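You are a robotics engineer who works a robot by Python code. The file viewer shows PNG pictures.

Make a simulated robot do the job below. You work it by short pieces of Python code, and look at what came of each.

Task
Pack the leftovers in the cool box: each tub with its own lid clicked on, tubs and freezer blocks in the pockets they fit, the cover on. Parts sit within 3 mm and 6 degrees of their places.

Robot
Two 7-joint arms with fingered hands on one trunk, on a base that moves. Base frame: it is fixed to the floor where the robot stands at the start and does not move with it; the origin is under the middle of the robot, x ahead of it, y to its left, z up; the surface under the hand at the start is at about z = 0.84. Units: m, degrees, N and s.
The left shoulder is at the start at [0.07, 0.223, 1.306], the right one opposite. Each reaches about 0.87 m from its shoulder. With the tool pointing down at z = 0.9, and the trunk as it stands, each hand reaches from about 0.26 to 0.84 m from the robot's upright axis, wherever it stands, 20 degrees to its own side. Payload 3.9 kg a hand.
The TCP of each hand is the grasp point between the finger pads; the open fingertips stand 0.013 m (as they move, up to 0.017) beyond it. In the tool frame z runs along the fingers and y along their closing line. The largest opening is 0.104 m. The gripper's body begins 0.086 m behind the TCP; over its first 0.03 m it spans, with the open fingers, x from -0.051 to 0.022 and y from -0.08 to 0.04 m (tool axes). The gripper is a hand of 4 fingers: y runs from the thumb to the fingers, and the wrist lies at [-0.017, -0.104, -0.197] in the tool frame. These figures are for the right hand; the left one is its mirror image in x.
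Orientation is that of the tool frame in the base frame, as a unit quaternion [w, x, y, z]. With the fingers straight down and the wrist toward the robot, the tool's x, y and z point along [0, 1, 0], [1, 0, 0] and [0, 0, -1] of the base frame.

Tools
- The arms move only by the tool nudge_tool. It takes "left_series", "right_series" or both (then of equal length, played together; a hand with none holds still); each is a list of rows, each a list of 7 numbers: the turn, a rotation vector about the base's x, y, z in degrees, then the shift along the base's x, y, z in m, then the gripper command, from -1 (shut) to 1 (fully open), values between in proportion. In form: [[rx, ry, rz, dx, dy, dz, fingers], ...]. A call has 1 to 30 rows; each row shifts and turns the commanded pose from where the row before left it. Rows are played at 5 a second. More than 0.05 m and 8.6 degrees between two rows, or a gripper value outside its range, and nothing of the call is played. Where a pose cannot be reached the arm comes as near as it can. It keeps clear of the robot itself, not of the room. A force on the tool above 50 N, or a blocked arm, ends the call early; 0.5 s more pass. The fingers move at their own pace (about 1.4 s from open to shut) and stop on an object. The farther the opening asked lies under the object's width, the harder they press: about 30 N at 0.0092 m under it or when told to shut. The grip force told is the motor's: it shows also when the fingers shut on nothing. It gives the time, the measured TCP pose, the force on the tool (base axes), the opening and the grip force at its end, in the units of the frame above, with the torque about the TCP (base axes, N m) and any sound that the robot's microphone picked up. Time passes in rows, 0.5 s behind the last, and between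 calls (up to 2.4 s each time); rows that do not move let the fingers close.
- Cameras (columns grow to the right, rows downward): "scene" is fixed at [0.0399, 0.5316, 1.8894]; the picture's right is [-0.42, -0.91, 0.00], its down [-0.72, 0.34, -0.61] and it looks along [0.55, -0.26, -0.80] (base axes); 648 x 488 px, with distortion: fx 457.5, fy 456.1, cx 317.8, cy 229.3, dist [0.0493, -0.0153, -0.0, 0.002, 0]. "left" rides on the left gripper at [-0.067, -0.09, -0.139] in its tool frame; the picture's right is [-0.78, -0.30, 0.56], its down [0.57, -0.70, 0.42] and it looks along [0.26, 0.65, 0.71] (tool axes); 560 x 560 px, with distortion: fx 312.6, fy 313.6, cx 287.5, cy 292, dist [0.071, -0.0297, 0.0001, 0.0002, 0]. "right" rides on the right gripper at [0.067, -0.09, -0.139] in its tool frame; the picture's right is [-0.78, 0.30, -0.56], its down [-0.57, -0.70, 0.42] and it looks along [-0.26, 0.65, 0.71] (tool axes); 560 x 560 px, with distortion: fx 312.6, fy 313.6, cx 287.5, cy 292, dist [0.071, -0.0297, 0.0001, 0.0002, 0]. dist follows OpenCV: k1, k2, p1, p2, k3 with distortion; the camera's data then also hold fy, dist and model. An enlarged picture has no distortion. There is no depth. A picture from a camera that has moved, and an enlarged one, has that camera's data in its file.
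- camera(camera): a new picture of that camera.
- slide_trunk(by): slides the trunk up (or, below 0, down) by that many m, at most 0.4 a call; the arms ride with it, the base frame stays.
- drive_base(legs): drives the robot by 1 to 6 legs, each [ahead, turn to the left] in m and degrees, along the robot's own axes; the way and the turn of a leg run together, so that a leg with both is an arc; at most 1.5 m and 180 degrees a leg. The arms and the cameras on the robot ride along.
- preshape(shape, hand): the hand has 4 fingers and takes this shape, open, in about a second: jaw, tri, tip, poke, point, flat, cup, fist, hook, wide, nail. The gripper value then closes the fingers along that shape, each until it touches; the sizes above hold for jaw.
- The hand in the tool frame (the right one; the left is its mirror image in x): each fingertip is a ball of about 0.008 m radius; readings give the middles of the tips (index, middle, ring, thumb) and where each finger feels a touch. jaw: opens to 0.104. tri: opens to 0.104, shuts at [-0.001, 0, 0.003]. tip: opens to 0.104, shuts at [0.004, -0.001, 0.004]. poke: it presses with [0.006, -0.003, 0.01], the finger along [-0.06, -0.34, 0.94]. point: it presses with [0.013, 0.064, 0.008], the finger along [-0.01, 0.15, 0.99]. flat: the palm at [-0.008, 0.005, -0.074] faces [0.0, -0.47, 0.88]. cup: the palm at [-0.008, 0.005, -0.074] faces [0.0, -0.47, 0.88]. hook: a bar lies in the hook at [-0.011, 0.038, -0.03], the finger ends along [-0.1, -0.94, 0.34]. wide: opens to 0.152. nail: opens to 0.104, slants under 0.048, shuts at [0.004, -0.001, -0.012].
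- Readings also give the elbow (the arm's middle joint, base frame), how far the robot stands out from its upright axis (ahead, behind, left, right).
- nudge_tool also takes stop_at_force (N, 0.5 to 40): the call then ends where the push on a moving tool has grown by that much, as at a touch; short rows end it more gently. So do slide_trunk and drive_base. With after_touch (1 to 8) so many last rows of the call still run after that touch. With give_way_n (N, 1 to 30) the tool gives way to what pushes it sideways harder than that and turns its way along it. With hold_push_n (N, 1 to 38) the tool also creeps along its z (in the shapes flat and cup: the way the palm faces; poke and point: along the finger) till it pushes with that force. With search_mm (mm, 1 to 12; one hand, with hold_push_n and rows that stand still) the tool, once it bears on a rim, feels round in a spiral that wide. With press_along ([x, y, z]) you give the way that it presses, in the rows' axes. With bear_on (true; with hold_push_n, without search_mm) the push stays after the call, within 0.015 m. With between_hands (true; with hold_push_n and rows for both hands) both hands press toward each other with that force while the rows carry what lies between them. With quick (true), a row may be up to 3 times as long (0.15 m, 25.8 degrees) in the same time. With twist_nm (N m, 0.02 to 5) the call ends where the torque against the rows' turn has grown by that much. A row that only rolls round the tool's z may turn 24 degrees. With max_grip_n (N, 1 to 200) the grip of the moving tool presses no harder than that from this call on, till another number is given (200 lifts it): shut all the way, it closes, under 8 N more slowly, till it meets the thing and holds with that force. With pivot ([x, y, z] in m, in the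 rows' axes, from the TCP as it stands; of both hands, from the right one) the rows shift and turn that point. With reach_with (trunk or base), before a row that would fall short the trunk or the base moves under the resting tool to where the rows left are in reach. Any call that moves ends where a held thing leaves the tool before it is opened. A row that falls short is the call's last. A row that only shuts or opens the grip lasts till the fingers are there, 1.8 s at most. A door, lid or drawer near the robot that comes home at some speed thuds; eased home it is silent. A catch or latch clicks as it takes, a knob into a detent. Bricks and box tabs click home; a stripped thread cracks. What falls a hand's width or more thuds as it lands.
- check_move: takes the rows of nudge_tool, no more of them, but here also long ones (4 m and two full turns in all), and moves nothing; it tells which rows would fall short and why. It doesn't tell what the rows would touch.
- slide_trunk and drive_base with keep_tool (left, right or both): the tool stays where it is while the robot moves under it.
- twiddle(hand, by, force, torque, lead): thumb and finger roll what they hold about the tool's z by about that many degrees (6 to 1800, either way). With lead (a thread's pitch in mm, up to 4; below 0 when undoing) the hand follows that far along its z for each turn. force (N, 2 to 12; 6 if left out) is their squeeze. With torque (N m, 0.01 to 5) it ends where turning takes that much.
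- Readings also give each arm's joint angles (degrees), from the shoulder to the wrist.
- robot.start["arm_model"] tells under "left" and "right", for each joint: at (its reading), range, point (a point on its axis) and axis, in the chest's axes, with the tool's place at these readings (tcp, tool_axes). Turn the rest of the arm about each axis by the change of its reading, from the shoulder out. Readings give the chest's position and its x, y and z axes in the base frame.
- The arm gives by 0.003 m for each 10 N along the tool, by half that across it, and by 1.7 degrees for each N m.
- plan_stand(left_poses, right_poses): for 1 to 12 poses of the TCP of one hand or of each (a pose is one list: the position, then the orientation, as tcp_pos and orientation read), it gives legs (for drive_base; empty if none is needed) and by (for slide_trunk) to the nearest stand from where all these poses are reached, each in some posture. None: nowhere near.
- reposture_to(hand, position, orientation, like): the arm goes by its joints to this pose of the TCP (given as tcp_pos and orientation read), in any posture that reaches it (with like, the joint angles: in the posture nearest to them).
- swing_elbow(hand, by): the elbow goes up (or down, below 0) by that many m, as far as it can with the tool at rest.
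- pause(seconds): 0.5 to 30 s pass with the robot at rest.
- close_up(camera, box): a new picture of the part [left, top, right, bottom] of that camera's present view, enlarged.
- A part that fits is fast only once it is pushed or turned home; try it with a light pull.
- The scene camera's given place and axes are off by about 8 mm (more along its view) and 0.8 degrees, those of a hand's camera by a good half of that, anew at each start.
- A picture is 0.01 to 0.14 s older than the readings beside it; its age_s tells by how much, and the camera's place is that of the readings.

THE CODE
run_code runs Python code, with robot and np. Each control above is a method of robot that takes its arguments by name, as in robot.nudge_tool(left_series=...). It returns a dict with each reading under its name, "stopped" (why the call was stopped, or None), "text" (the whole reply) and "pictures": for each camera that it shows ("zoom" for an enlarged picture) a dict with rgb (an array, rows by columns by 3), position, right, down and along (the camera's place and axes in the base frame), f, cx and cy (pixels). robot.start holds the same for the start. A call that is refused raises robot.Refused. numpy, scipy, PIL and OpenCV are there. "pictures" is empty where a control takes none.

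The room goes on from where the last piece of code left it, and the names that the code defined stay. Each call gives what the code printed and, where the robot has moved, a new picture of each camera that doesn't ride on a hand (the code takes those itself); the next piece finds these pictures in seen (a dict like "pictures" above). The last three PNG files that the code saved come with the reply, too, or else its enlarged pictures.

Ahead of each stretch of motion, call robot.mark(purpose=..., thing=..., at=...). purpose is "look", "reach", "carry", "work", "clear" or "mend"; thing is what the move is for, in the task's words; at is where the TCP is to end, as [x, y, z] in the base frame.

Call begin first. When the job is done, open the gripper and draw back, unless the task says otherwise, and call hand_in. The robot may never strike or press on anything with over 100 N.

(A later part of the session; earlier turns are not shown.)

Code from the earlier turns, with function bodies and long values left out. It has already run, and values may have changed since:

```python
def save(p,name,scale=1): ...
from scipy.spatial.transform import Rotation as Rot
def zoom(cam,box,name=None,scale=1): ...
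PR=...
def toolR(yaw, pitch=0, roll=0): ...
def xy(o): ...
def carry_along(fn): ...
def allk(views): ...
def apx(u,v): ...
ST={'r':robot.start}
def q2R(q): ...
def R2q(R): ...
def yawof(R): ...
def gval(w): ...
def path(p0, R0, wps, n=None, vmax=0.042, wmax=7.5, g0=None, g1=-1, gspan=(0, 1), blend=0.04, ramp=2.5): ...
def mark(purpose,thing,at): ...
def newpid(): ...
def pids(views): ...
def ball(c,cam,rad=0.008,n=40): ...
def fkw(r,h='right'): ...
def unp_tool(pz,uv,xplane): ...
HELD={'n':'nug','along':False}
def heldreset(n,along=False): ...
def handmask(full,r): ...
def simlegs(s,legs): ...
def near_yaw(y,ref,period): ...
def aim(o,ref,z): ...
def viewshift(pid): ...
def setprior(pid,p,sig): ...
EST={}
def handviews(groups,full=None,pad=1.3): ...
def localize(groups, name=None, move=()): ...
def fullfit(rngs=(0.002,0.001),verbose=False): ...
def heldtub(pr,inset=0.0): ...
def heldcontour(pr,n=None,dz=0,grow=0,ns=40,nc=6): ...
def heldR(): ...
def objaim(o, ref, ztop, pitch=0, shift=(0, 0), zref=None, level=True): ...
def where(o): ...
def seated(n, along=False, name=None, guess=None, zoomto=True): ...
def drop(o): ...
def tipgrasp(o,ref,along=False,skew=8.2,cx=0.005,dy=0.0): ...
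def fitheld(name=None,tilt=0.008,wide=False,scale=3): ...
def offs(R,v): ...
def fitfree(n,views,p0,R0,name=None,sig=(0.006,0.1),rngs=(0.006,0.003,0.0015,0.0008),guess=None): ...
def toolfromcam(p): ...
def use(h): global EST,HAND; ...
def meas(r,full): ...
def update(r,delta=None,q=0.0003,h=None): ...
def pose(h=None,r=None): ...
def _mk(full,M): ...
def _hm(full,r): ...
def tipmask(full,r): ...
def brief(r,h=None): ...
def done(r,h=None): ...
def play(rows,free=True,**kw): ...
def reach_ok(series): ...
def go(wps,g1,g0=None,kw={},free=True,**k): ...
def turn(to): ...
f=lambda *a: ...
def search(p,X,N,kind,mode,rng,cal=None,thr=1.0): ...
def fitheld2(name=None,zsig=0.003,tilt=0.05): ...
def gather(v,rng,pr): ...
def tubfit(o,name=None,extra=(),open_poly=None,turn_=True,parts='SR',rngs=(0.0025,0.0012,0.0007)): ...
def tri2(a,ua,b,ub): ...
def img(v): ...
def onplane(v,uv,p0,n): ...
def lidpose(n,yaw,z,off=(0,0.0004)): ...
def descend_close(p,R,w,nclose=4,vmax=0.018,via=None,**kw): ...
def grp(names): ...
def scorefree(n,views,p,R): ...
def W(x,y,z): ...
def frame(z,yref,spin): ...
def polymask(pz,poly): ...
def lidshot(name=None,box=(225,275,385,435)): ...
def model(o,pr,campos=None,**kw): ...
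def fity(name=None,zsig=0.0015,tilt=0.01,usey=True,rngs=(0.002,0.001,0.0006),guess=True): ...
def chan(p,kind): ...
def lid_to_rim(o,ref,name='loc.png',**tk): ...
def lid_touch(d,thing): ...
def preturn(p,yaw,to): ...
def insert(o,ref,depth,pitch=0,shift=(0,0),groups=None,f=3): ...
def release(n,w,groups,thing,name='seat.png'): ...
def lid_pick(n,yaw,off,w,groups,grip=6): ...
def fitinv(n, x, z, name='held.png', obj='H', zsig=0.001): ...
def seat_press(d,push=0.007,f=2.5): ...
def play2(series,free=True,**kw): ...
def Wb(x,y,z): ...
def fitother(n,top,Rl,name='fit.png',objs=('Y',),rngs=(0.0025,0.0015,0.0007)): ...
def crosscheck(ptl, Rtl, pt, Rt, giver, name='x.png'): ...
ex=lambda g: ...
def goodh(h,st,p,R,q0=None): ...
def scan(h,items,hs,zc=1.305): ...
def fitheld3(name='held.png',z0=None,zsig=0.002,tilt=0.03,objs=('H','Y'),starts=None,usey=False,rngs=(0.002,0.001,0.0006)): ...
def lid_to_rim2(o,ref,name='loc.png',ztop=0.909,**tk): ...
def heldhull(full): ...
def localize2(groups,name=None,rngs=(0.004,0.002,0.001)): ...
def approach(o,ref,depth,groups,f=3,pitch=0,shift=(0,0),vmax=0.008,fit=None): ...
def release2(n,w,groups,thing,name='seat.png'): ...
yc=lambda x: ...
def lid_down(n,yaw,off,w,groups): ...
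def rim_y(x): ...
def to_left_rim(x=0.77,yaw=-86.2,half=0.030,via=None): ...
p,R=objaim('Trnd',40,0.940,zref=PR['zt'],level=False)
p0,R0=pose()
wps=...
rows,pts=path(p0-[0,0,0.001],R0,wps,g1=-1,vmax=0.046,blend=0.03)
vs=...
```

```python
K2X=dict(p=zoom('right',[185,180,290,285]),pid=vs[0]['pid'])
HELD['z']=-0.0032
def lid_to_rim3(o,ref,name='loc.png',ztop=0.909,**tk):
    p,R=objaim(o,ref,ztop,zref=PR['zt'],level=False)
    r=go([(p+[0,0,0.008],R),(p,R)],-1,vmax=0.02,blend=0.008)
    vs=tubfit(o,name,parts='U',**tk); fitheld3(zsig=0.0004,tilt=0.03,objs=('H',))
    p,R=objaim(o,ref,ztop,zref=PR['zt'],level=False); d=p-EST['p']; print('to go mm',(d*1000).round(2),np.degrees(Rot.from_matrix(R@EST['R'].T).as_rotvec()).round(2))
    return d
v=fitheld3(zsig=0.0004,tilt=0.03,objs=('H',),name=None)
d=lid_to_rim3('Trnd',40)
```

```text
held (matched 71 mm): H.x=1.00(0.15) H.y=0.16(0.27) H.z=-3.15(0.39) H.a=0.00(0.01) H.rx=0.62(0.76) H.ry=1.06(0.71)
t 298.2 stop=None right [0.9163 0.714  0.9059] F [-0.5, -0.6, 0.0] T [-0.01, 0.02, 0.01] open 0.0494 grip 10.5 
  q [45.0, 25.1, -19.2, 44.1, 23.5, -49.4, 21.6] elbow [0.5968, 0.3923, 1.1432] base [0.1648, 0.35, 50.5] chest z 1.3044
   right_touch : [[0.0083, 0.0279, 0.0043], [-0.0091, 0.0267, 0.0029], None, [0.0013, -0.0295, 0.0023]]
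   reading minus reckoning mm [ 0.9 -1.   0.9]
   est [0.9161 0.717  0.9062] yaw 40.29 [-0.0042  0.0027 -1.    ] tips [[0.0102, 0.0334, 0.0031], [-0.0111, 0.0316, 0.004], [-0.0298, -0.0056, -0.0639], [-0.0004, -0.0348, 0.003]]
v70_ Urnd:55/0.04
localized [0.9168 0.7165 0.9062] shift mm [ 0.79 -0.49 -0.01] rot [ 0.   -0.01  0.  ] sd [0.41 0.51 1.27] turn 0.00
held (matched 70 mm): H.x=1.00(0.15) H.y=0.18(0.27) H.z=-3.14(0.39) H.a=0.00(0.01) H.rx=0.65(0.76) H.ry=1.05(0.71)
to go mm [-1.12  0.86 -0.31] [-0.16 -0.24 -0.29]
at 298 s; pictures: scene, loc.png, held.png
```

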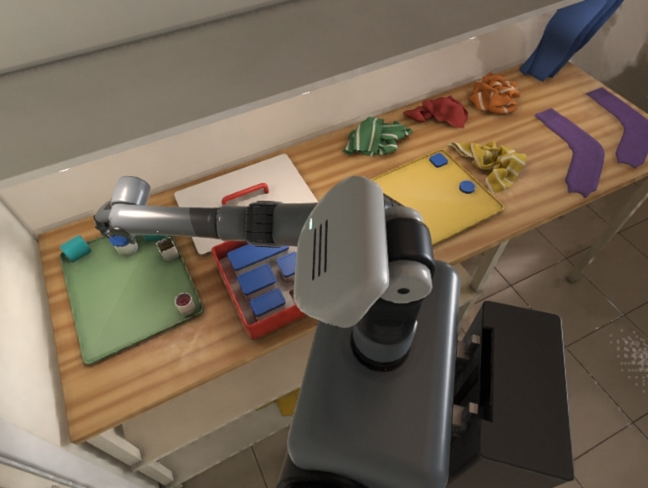

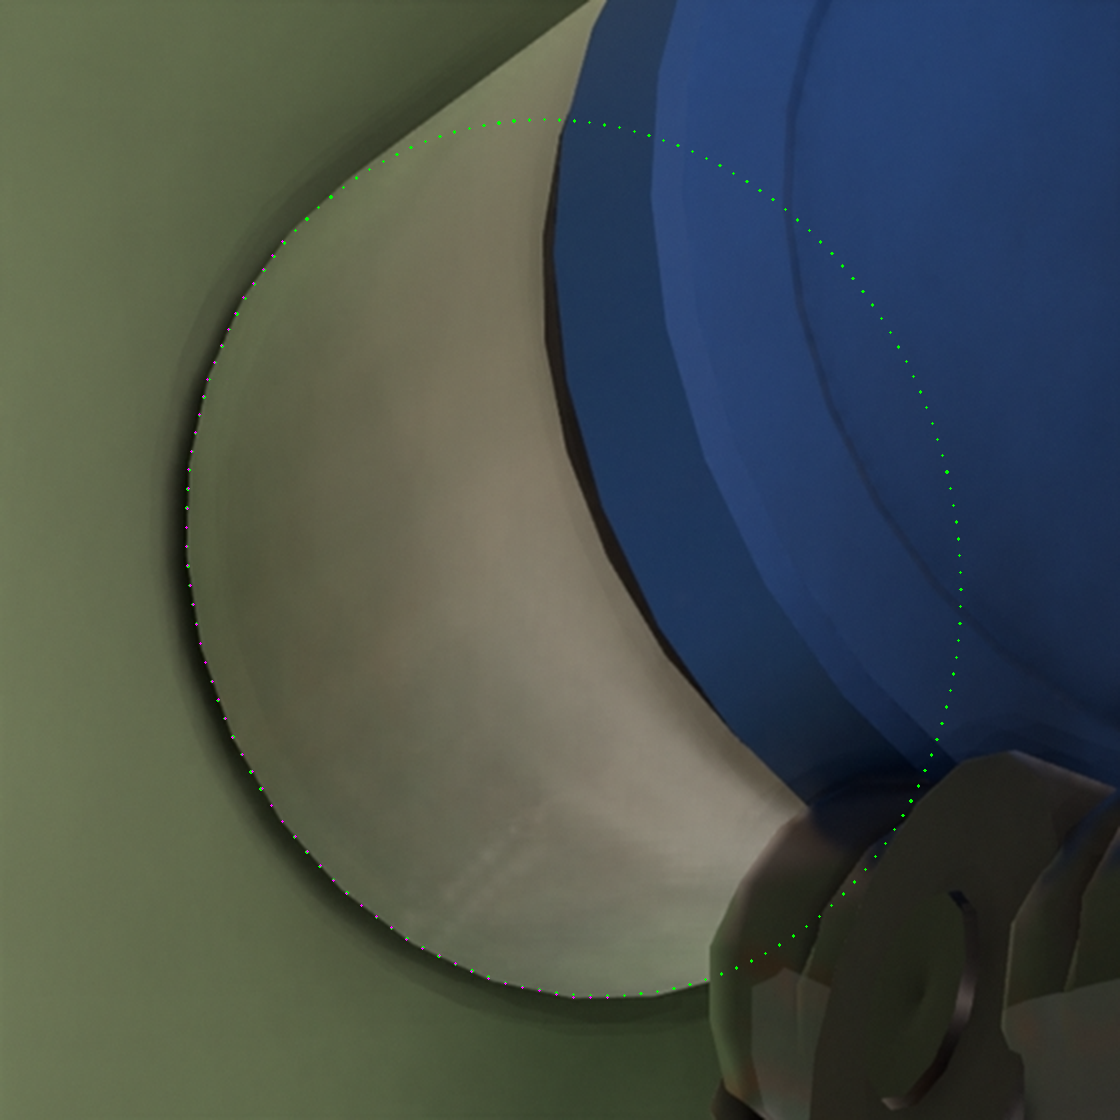

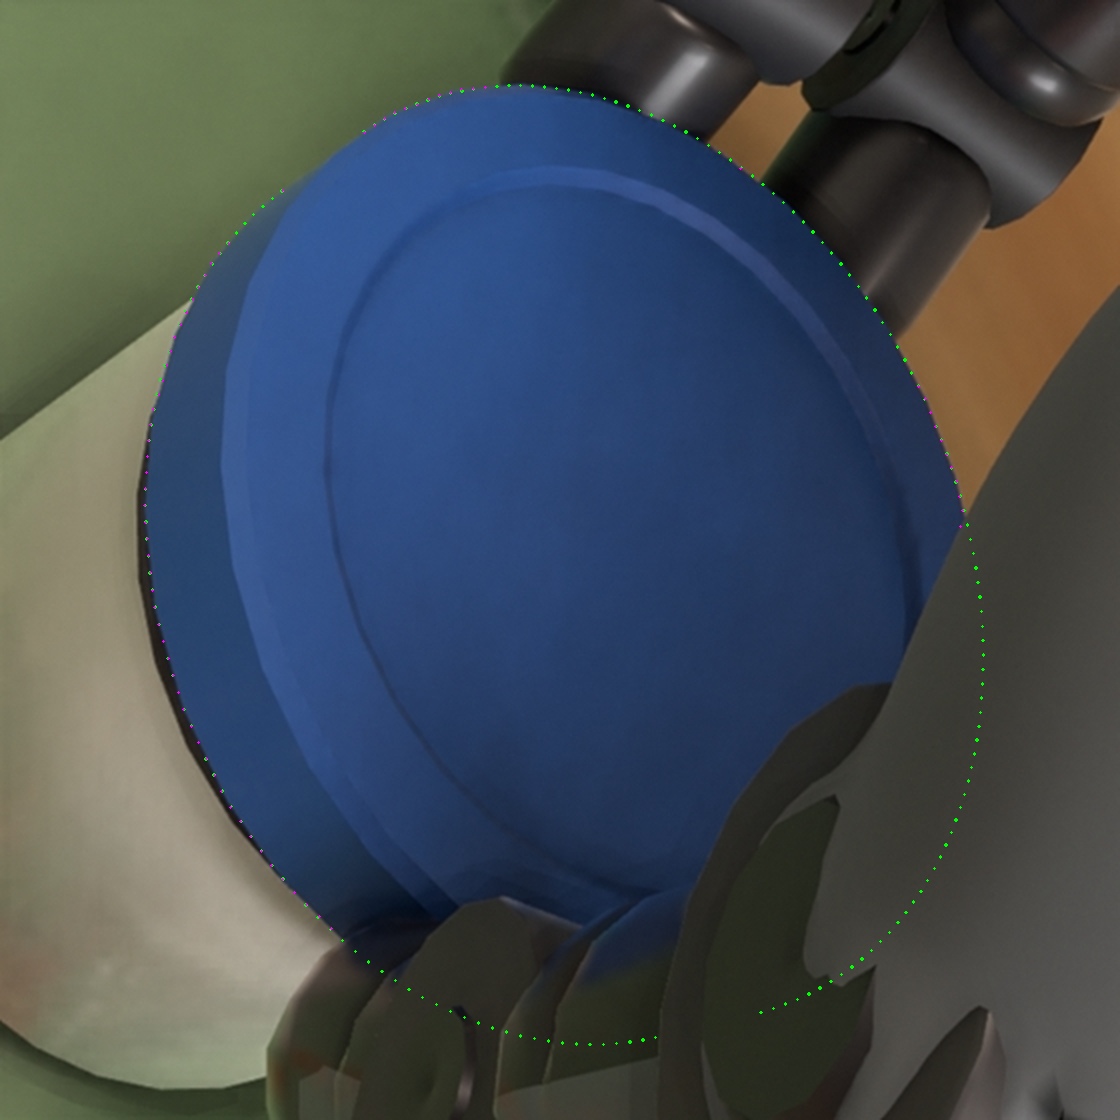

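```python
def lid_touch2(d,o,thing):
    mark('work',thing,EST['p']+d-[0,0,0.0105])
    rows=[[0,0,0,d[0]*0.85,d[1]*0.85,-0.0015+d[2],-1],[0,0,0,0,0,-0.003,-1],[0,0,0,0,0,-0.0025,-1],[0,0,0,0,0,-0.002,-1],[0,0,0,0,0,-0.0012,-1],[0,0,0,0,0,-0.0008,-1]]
    r=play(rows,stop_at_force=2); fitheld3(zsig=0.0005,tilt=0.03,objs=('H',)); tubfit(o,None,parts='U',turn_=False)
    print('lid top',(EST['p']+EST['R']@[PR['H.x'],PR['H.y'],PR['H.z']]).round(4),np.round(xy(o),4),r.get('heard')); return r
r=lid_touch2(d,'Trnd','lid of the large round tub')
```

```text
t 300.1 stop=stopped in row 6 (right hand): the force on the tool changed by as much as was asked; the commanded pose now lies on the row's line, as far along as the tool got right [0.9162 0.7151 0.8944] F [-0.5, -0.1, 1.7] T [0.01, 0.0, -0.01] open 0.0494 grip 9.5 
  q [45.4, 24.4, -19.7, 41.8, 23.5, -47.5, 21.4] elbow [0.5946, 0.3979, 1.1455] base [0.1648, 0.35, 50.5] chest z 1.3044
   right_touch : [[0.0092, 0.0276, 0.0035], [-0.0097, 0.027, 0.0042], None, [0.0011, -0.0292, 0.0025]]
   est [0.9157 0.7169 0.8951] yaw 40.34 [-0.0016  0.0034 -1.    ] tips [[0.0102, 0.0334, 0.0031], [-0.0111, 0.0316, 0.004], [-0.0298, -0.0056, -0.0639], [-0.0004, -0.0348, 0.003]]
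held (matched 71 mm): H.x=1.05(0.17) H.y=0.23(0.32) H.z=-3.17(0.47) H.a=-0.00(0.01) H.rx=0.28(0.87) H.ry=0.27(0.76)
v71_ Urnd:53/0.04
localized [0.916  0.7176 0.8951] shift mm [ 0.35  0.67 -0.04] rot [-0. -0. -0.] sd [0.38 0.5  1.29] turn 0.00
lid top [0.9155 0.7186 0.8983] [0.9152 0.7182] None
at 300 s; pictures: scene, held.png
```

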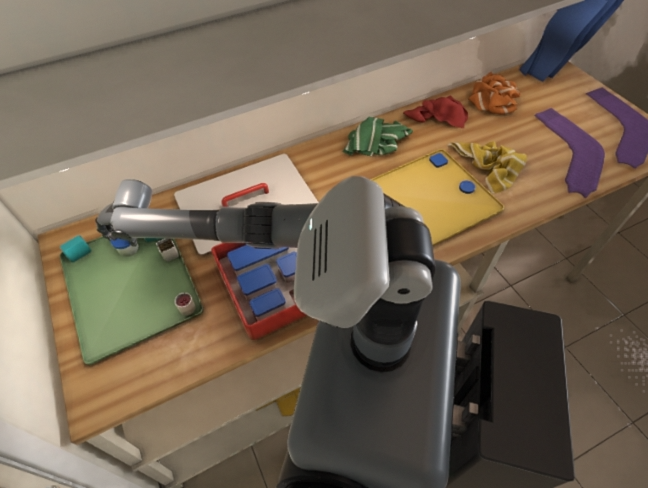

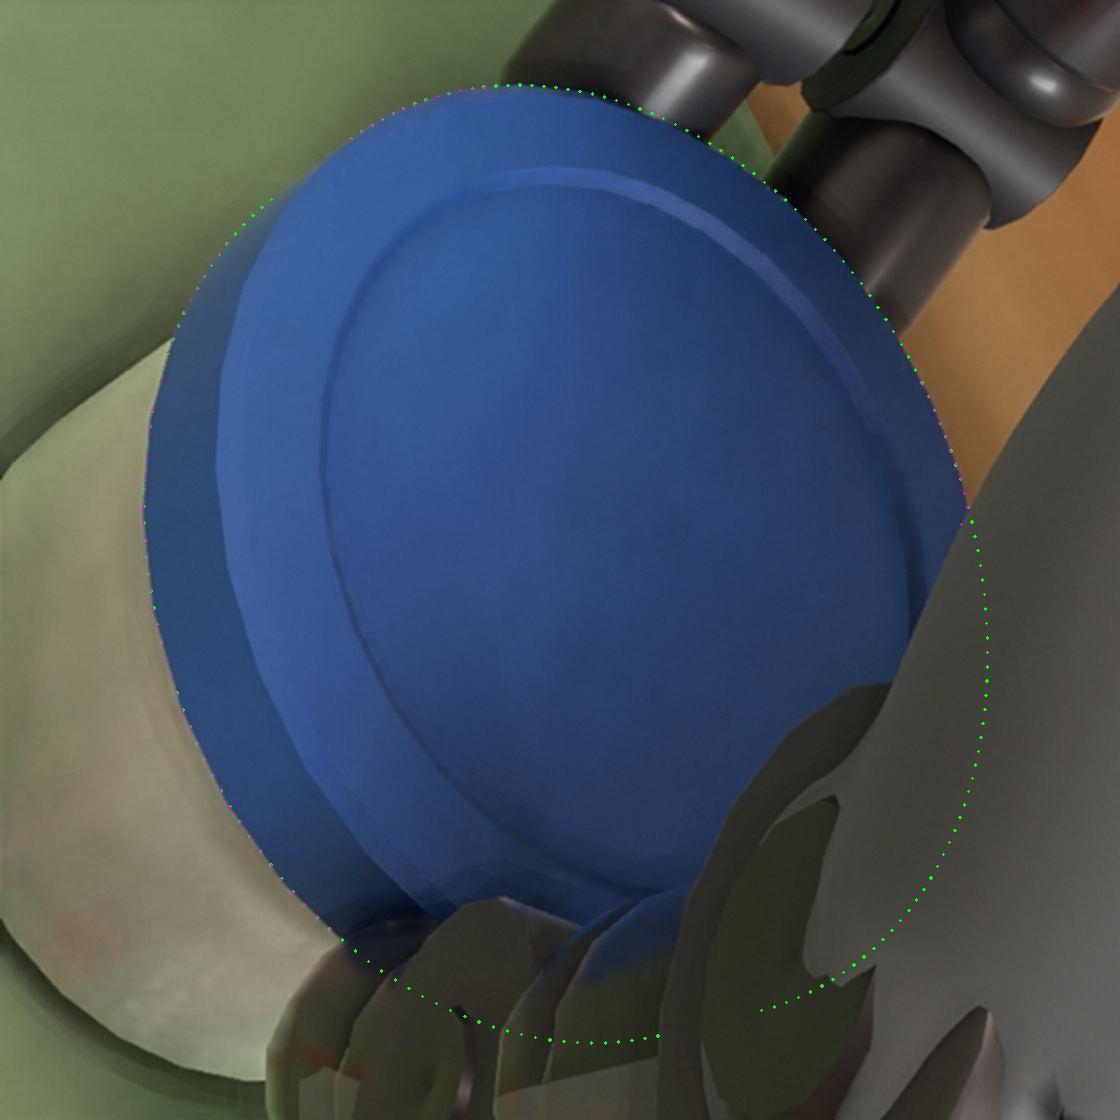

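```python
r=play([[0,0,0,0,0,0,-1]]*6,free=False,hold_push_n=18.5,max_grip_n=200)
print(r.get('heard'))
HELD['z']=-0.0045
v=fitheld3(zsig=0.002,objs=('H',),rngs=(0.003,0.0015,0.0007))
```

```text
t 301.5 stop=None right [0.917  0.7156 0.8919] F [-1.2, -3.3, 17.9] T [0.01, 0.0, 0.0] open 0.0443 grip 30.0 
  q [46.4, 23.8, -20.1, 38.7, 23.6, -45.1, 21.0] elbow [0.5914, 0.4025, 1.1482] base [0.1648, 0.35, 50.5] chest z 1.3054
   right_mean force : [-0.71, -1.42, 11.52]
   right_touch : [[0.0086, 0.0278, 0.0042], [-0.0105, 0.0271, 0.003], None, [-0.001, -0.0294, 0.0027]]
   heard : snap
   est [0.9167 0.7167 0.8924] yaw 40.39 [ 0.0093  0.0109 -0.9999] tips [[0.009, 0.032, 0.0049], [-0.0109, 0.0314, 0.0031], [-0.0296, -0.0033, -0.0634], [-0.0011, -0.0341, 0.0035]]
snap
held (matched 67 mm): H.x=0.56(0.37) H.y=0.42(0.77) H.z=-4.70(1.19) H.a=-0.00(0.01) H.rx=-0.00(1.27) H.ry=-0.05(0.88)
at 302 s; pictures: scene, held.png
```

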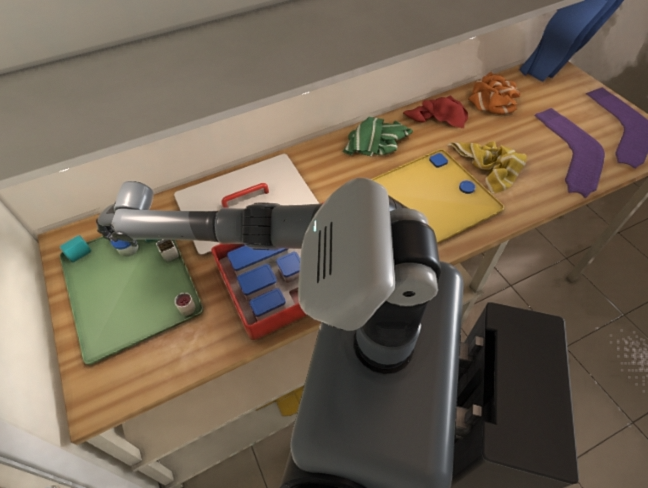

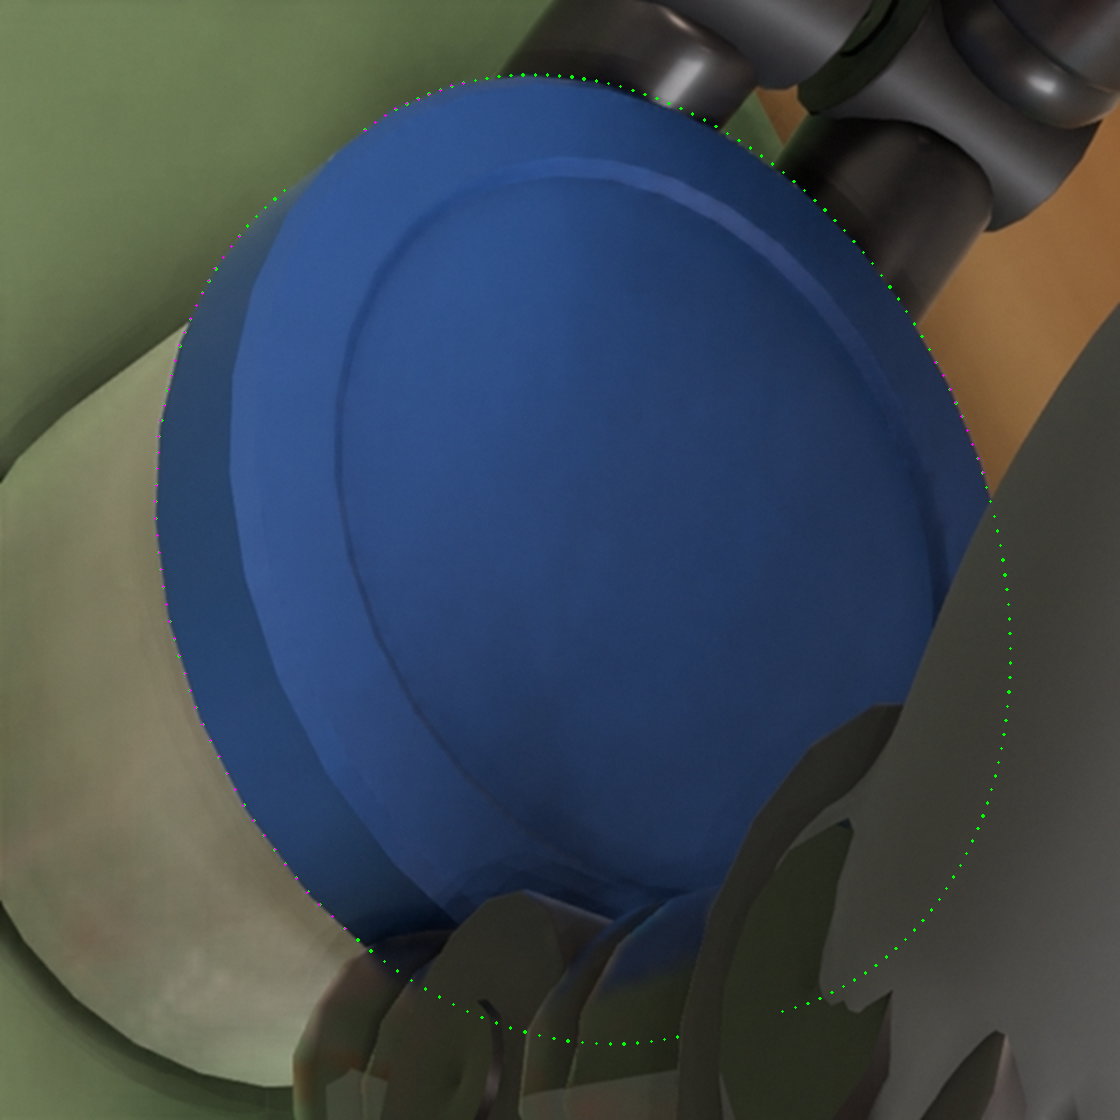

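```python
HELD.update(tub=True,z=-0.0042); PR.update({'H.x':0.0008,'H.y':0.0,'H.z':-0.0042,'H.a':0,'H.rx':0,'H.ry':0})
p,R=objaim('Prnd',-62,0.938); p0,R0=pose()
wps=[(p0+[0,0,0.05],R0),(np.r_[p0[:2]+[-0.015,-0.02],0.985],toolR(35)),(np.r_[p[:2]+[0.012,0.02],0.99],toolR(-58)),(p+[0,0,0.025],R),(p,R)]
rows,pts=path(p0-[0,0,0.008],R0,wps,g1=-1,vmax=0.04,blend=0.025); print(len(rows),pts.round(3)[[3,4,5,-6,-5,-4,-3]])
mark('carry','large round tub',objaim('Prnd',-62,0.907)[0])
if reach_ok({'right':rows}):
    r=play(rows,free=False,max_grip_n=16)
    fitheld('held.png',tilt=0.05,scale=2)
    save(EST['full'],'r.png',2)
    G=[['Prnd'],['Prs'],['Pb1'],['Pb2']]
    vs=localize2(G,'loc.png'); where('Prnd')
```

```text
20 [[0.914 0.713 0.95 ]
 [0.902 0.697 0.981]
 [0.884 0.667 0.985]
 [0.696 0.35  0.989]
 [0.677 0.319 0.99 ]
 [0.658 0.288 0.988]
 [0.647 0.268 0.963]]
t 305.9 stop=None right [0.6435 0.2637 0.9275] F [0.0, 0.4, -1.1] T [-0.02, 0.01, 0.04] open 0.0465 grip 16.6 
  q [-30.8, -0.9, 2.5, 132.3, -34.4, -107.5, 92.0] elbow [0.2957, 0.1726, 1.0419] base [0.1648, 0.35, 50.5] chest z 1.3044
   right_touch : [[0.0098, 0.0269, 0.003], [-0.0094, 0.0264, 0.004], None, [-0.0011, -0.0296, 0.0016]]
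   est [0.6435 0.2646 0.9287] yaw -62.14 [-0.0044  0.0156 -0.9999] tips [[0.009, 0.032, 0.0049], [-0.0113, 0.0307, 0.0039], [-0.0296, -0.0033, -0.0634], [-0.0011, -0.0341, 0.0035]]
held (outline matched 130 mm): H.x=3.33(0.12) H.y=-0.44(0.20) H.z=-3.94(0.32) H.a=0.00(0.01) H.rx=0.96(0.21) H.ry=-0.59(0.19)
v72_ Prnd:42/0.08 Pb1:89/0.02
localized [0.6429 0.2652 0.928 ] shift mm [-0.65  0.64 -0.7 ] rot [ 0.  0. -0.] sd [0.26 0.36 0.45]
top [0.6457 0.2671 0.932 ] bottom depth in pocket mm -16.9 axis offset at foam mm [-1.1  4.1] yaw off 26.25 lean [-1.2  1.5]
at 306 s; pictures: scene, held.png, r.png, loc.png
```

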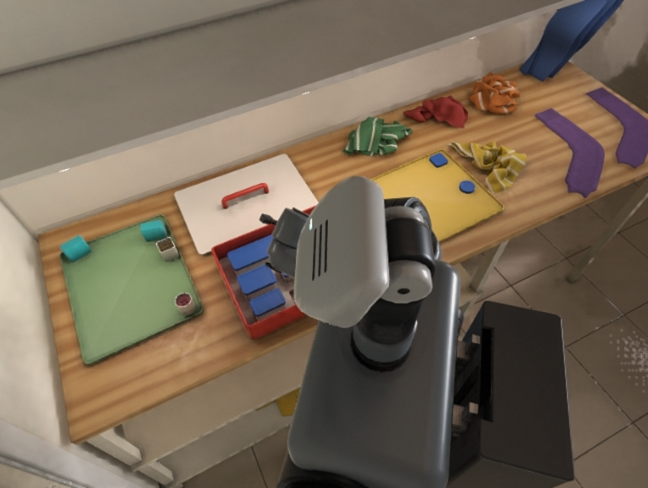

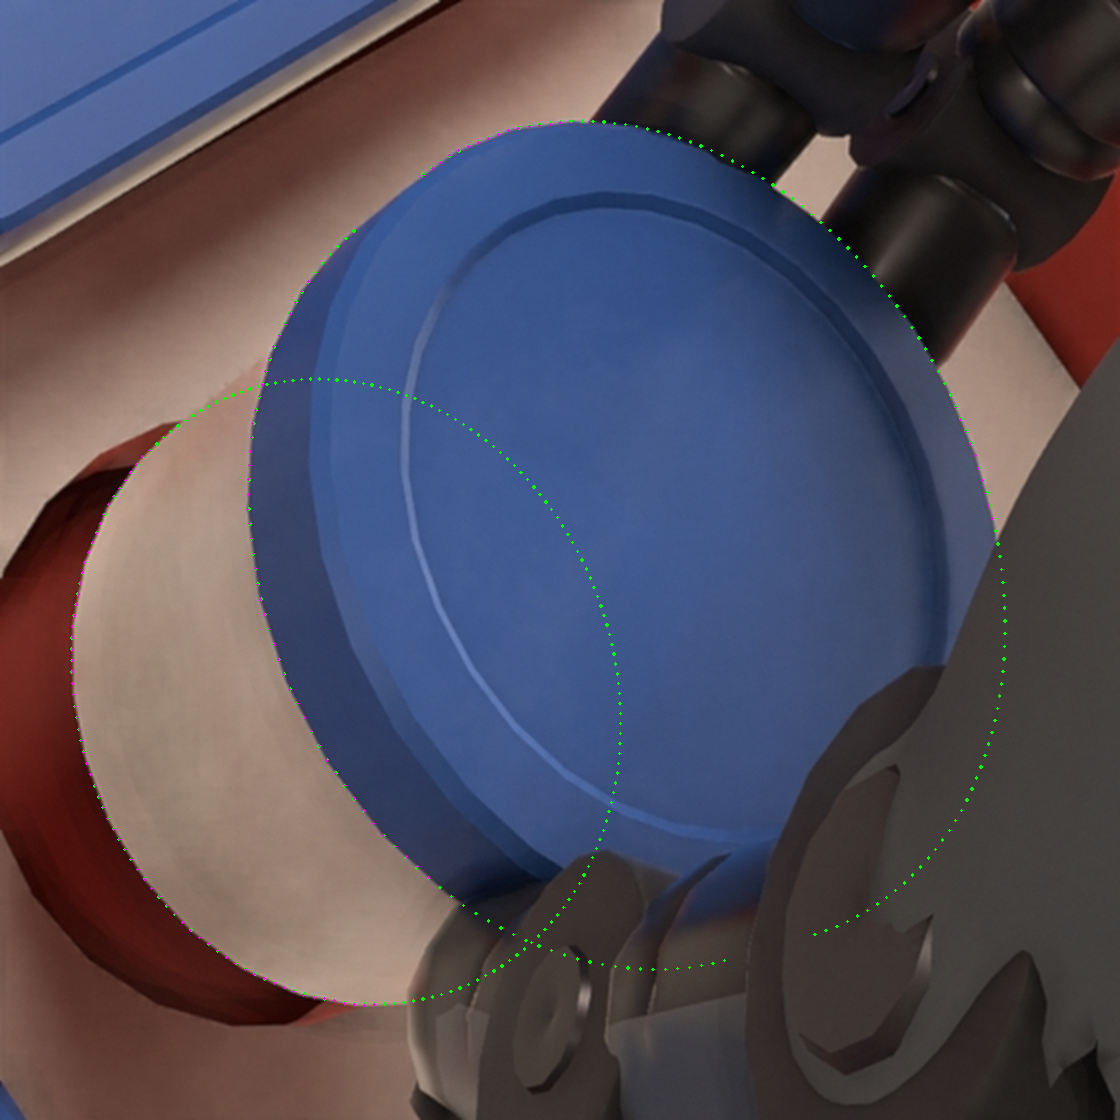

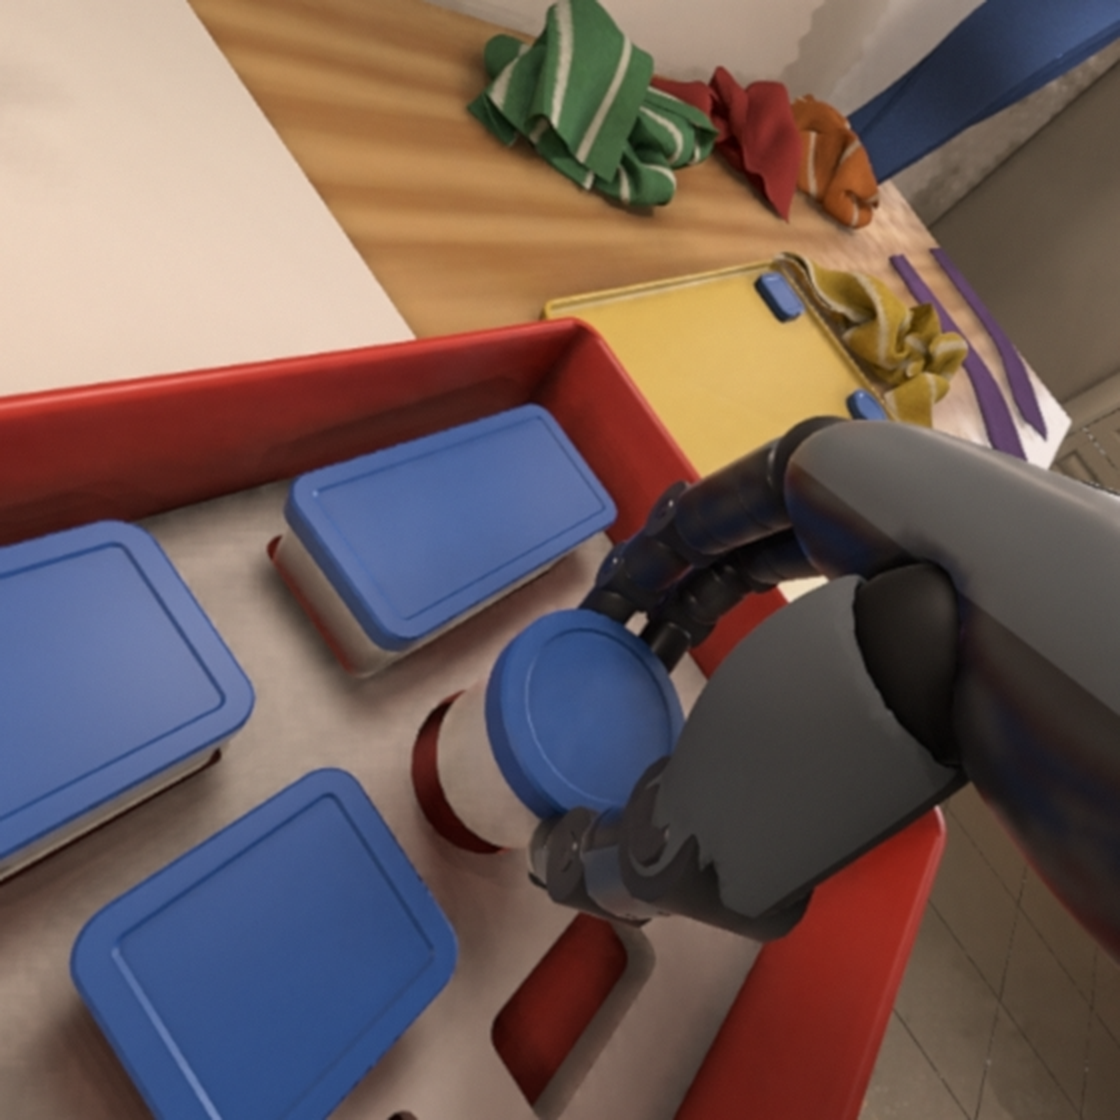

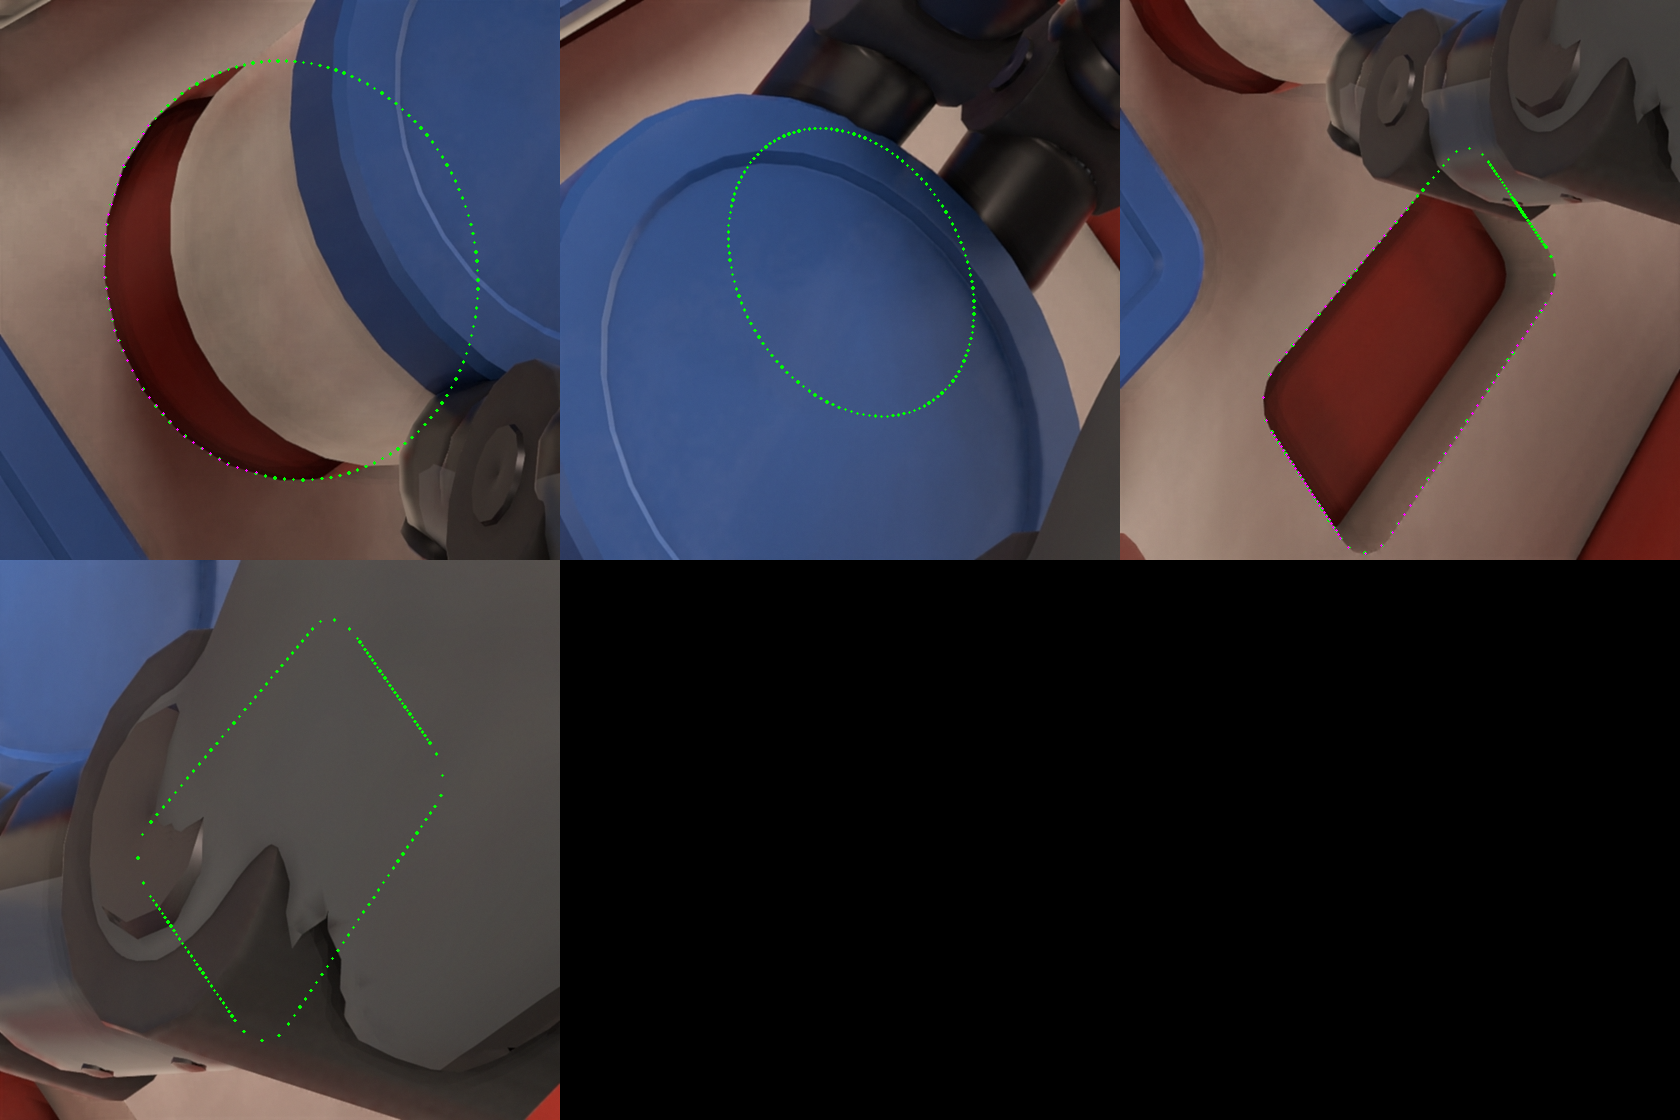

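```python
G=[['Prnd'],['Pb1']]; HELD['z']=-0.004
r=approach('Prnd',-62,-0.003,G)
```

```text
t 307.1 stop=None right [0.6425 0.2604 0.9146] F [-0.7, 0.5, -1.0] T [0.0, 0.01, 0.02] open 0.0465 grip 15.7 
  q [-32.2, -1.0, 1.3, 130.1, -36.3, -104.8, 94.3] elbow [0.2893, 0.1653, 1.0459] base [0.1648, 0.35, 50.5] chest z 1.3044
   right_touch : [[0.0085, 0.0279, 0.0025], [-0.0095, 0.0265, 0.004], None, [-0.0009, -0.0287, 0.0021]]
   reading minus reckoning mm [ 0.4 -1.8  1.3]
   est [0.6427 0.2623 0.9145] yaw -62.25 [ 0.0161 -0.0113 -0.9998] tips [[0.009, 0.032, 0.0049], [-0.0113, 0.0307, 0.0039], [-0.0296, -0.0033, -0.0634], [-0.0011, -0.0341, 0.0035]]
held (outline matched 132 mm): H.x=3.32(0.12) H.y=-0.39(0.20) H.z=-3.85(0.31) H.a=0.00(0.01) H.rx=0.99(0.21) H.ry=-0.59(0.19)
v73_ Prnd:43/0.09 Pb1:73/0.04
localized [0.6426 0.2618 0.9147] shift mm [-0.05 -0.55  0.21] rot [-0.    0.    0.01] sd [0.24 0.36 0.46]
top [0.6453 0.2637 0.9186] bottom depth in pocket mm -3.5 axis offset at foam mm [ 0.1 -1.2] yaw off 26.14 lean [-0.1 -0. ]
at 307 s; pictures: scene, held.png
```

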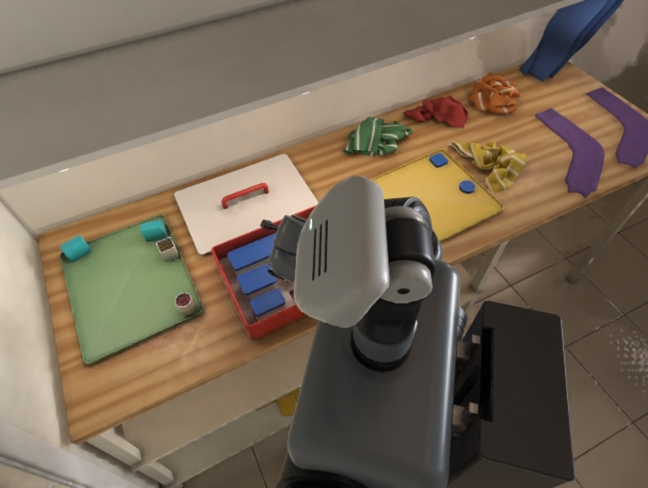

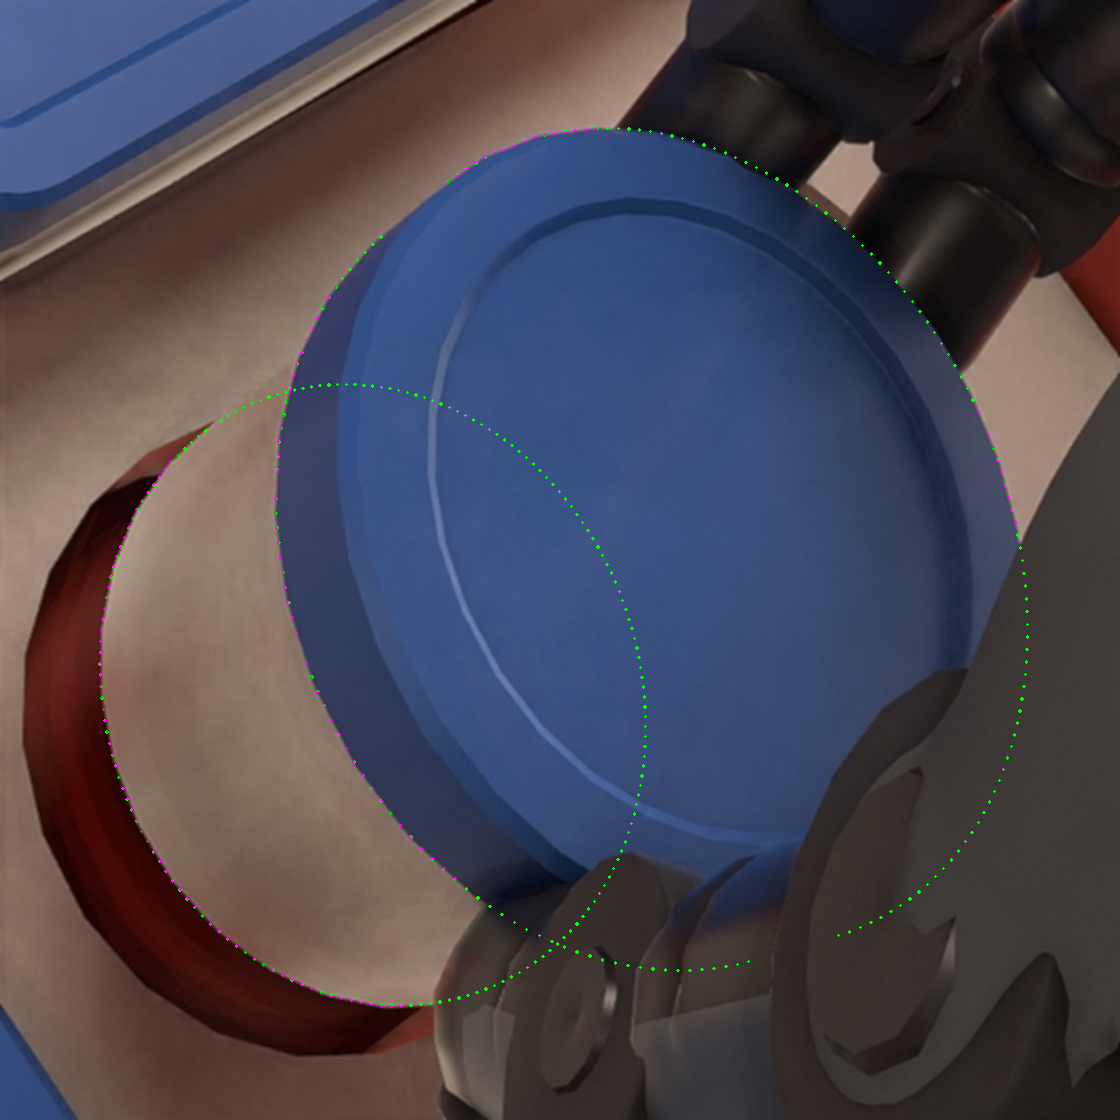

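```python
G=[['Pb1'],['Poli']]
r=approach('Prnd',-62,0.011,G,vmax=0.005,fit=lambda:None)
if not r['stopped'] and np.linalg.norm(r['right_force'])<2.5:
    r=release2('rnd',0.062,G,'large round tub')
```

```text
t 308.5 stop=None right [0.6419 0.2608 0.8993] F [0.0, 1.2, -1.1] T [-0.02, 0.0, 0.01] open 0.0465 grip 16.1 
  q [-33.3, 0.2, 0.1, 128.2, -35.2, -103.0, 96.7] elbow [0.2903, 0.1654, 1.0464] base [0.1648, 0.35, 50.5] chest z 1.3043
   right_touch : [[0.0085, 0.0278, 0.0027], [-0.0084, 0.0264, 0.0045], None, [-0.001, -0.0291, 0.0023]]
   reading minus reckoning mm [-0.4 -1.4  0.7]
   est [0.6424 0.2625 0.9004] yaw -61.76 [ 0.0162 -0.0137 -0.9998] tips [[0.009, 0.032, 0.0049], [-0.0113, 0.0307, 0.0039], [-0.0296, -0.0033, -0.0634], [-0.0011, -0.0341, 0.0035]]
v74_ Pb1:67/0.02
localized [0.6419 0.2625 0.8998] shift mm [-0.53 -0.02 -0.65] rot [ 0.  0. -0.] sd [0.24 0.67 0.82]
top [0.6445 0.2644 0.9037] bottom depth in pocket mm 11.4 axis offset at foam mm [-0.7 -0.6] yaw off 26.63 lean [-0.1 -0.2]
t 310.0 stop=None right [0.6427 0.2616 0.9008] F [0.0, 0.9, -0.3] T [-0.01, -0.02, 0.0] open 0.0618 grip 0.1 
  q [-33.3, 0.1, 0.1, 128.3, -35.2, -103.0, 96.7] elbow [0.2903, 0.1654, 1.0464] base [0.1648, 0.35, 50.5] chest z 1.3043
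   right_mean force : [0.09, -0.15, -0.38]
   reading minus reckoning mm [0.6 0.1 1.7]
   est [0.642  0.2625 0.9003] yaw -61.81 [ 0.0171 -0.0137 -0.9998] tips [[0.0102, 0.0388, 0.0035], [-0.0106, 0.0385, 0.0043], [-0.0301, -0.0065, -0.054], [0.0001, -0.0403, 0.0027]]
v75_ Pb1:65/0.01
localized [0.6417 0.2627 0.9002] shift mm [-0.37  0.16 -0.09] rot [0. 0. 0.] sd [0.24 0.69 0.84]
right H:100/0.03
rnd lid off its seat (x: left, y: far, z: down; mm, deg): x=-1.6(0.7) y=-0.3(0.1) z=1.7(1.1) a=0.0(0.0) rx=0.0(0.7) ry=-0.2(1.0)
at 310 s; pictures: scene, seat.png
```

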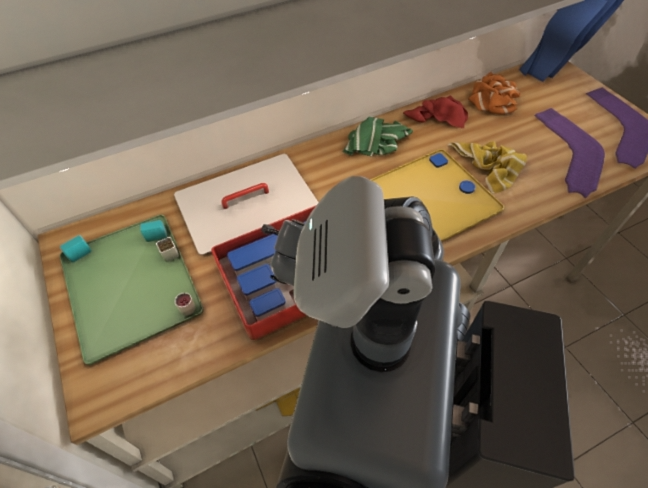

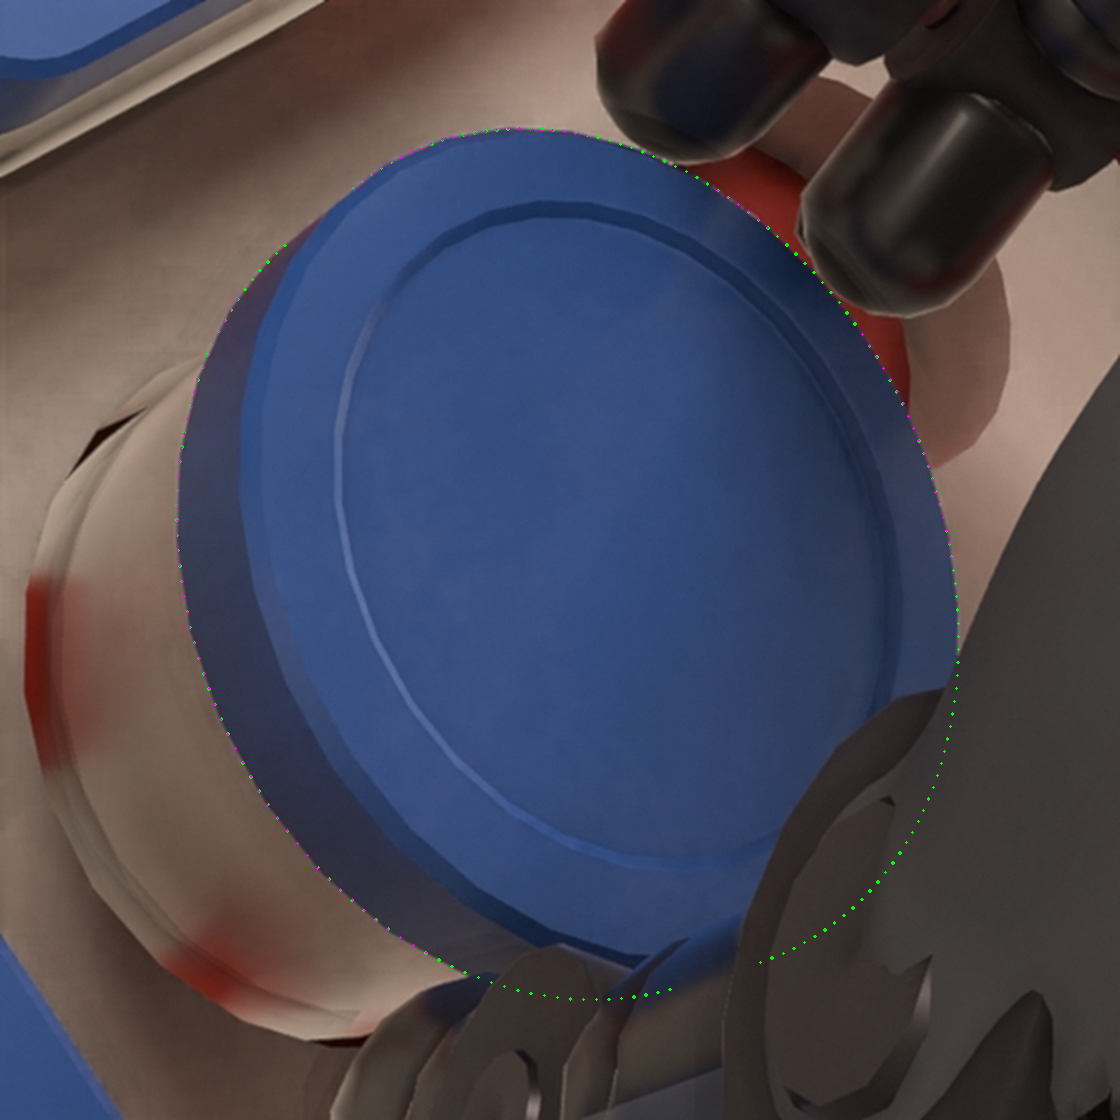

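```python
B=ST['r']['robot x, y, heading']
scan('right',[('Loli',xy('Loli'),-88.5,(0.857,0.93)),('rim',[0.77,0.072],-86,(0.857,0.96)),('rim',[0.77,0.072],-60,(0.857,0.96)),('Toli',xy('Toli'),5.6,(0.893,0.985)),('Poli',xy('Poli'),1.6,(0.9,0.99)),('Poli',xy('Poli'),-88.4,(0.9,0.99)),
 ('Lrs',xy('Lrs'),-45,(0.857,0.93)),('Lrs',xy('Lrs'),-20,(0.857,0.93)),('Lrs',xy('Lrs'),0,(0.857,0.93)),('Trs',xy('Trs'),0,(0.893,0.985)),('Trs',xy('Trs'),40,(0.893,0.985)),('Trs',xy('Trs'),70,(0.893,0.985)),
 ('Prs',xy('Prs'),-30,(0.9,0.99)),('Prs',xy('Prs'),-15,(0.9,0.99)),('Prs',xy('Prs'),0,(0.9,0.99)),('cover',[0.933,0.3645],1,(0.885,0.98)),('box',[0.6445,0.327],1.6,(0.955,1.0))],list(range(-25,41,5)))
scan('left',[('cover',[0.933,0.3645],1,(0.885,0.98)),('box',[0.6445,0.327],1.6,(0.955,1.0)),('K2',[0.956,0.84],toolR(18,10),(0.89,0.97)),('K2',[0.956,0.84],toolR(18,0),(0.89,0.97))],list(range(-35,21,5)))
```

```text
-25 -20 -15 -10  -5   0   5  10  15  20  25  30  35  40
Loli                 -88.5   .   .   .   .   .   .   .   .  32   .  34  36  35  35
rim                    -86   .   .  42  50  55  61  66  71  75  79  83  86  89  91
rim                    -60  48  56  62  67  71  76  80  84  88  92  95  98 100 102
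Toli                   5.6   .   .   .   .   .   .   .   .   .  33  47  56  63  68
Poli                   1.6 103 105 107 110 112 115 118 120 123 126 129   .   .   .
Poli                 -88.4   .   .   .   .   .   .   .   .   .   .   .   .   .   .
Lrs                    -45  52  58  64  69  71  75  78  79  80  81  81  80  79  77
Lrs                    -20  51  59  64  68  71  74  76  78  79  79  78  77  75  73
Lrs                      0  39  49  57  62  65  66  70  71  72  72  71  69  66  63
Trs                      0   .   .   .   .   .  53  60  67  73  79  84  87  87  91
Trs                     40   .   .   .  52  59  66  72  77  82  88  92  97 101 105
Trs                     70   .   .   .  45  55  63  70  76  82  87  92  97 102 106
Prs                    -30  97  99 101 104 108 111 114 118 121 124 127   .   .   .
Prs                    -15 100 104 107 110 113 116 119 122 125 127   .   .   .   .
Prs                      0 102 106 110 113 116 119 122 125 127   .   .   .   .   .
cover                    1   .   .   .   .   .   .   .  44  54  61  67  73  78  81
box                    1.6 102 106 110 113 116 116 119 122 125 128 131 134   .   .
                           -35 -30 -25 -20 -15 -10  -5   0   5  10  15  20
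cover                    1  81  76  70  64  57  49  37   .   .   .   .   .
box                    1.6 132 129 125 122 119 115 113 111 109 106 104 100
K2                          49  49  46  42  37   .   .   .   .   .   .   .
K2                          34  33   .   .   .   .   .   .   .   .   .   .
at 310 s; pictures: none, as the robot has not moved
```

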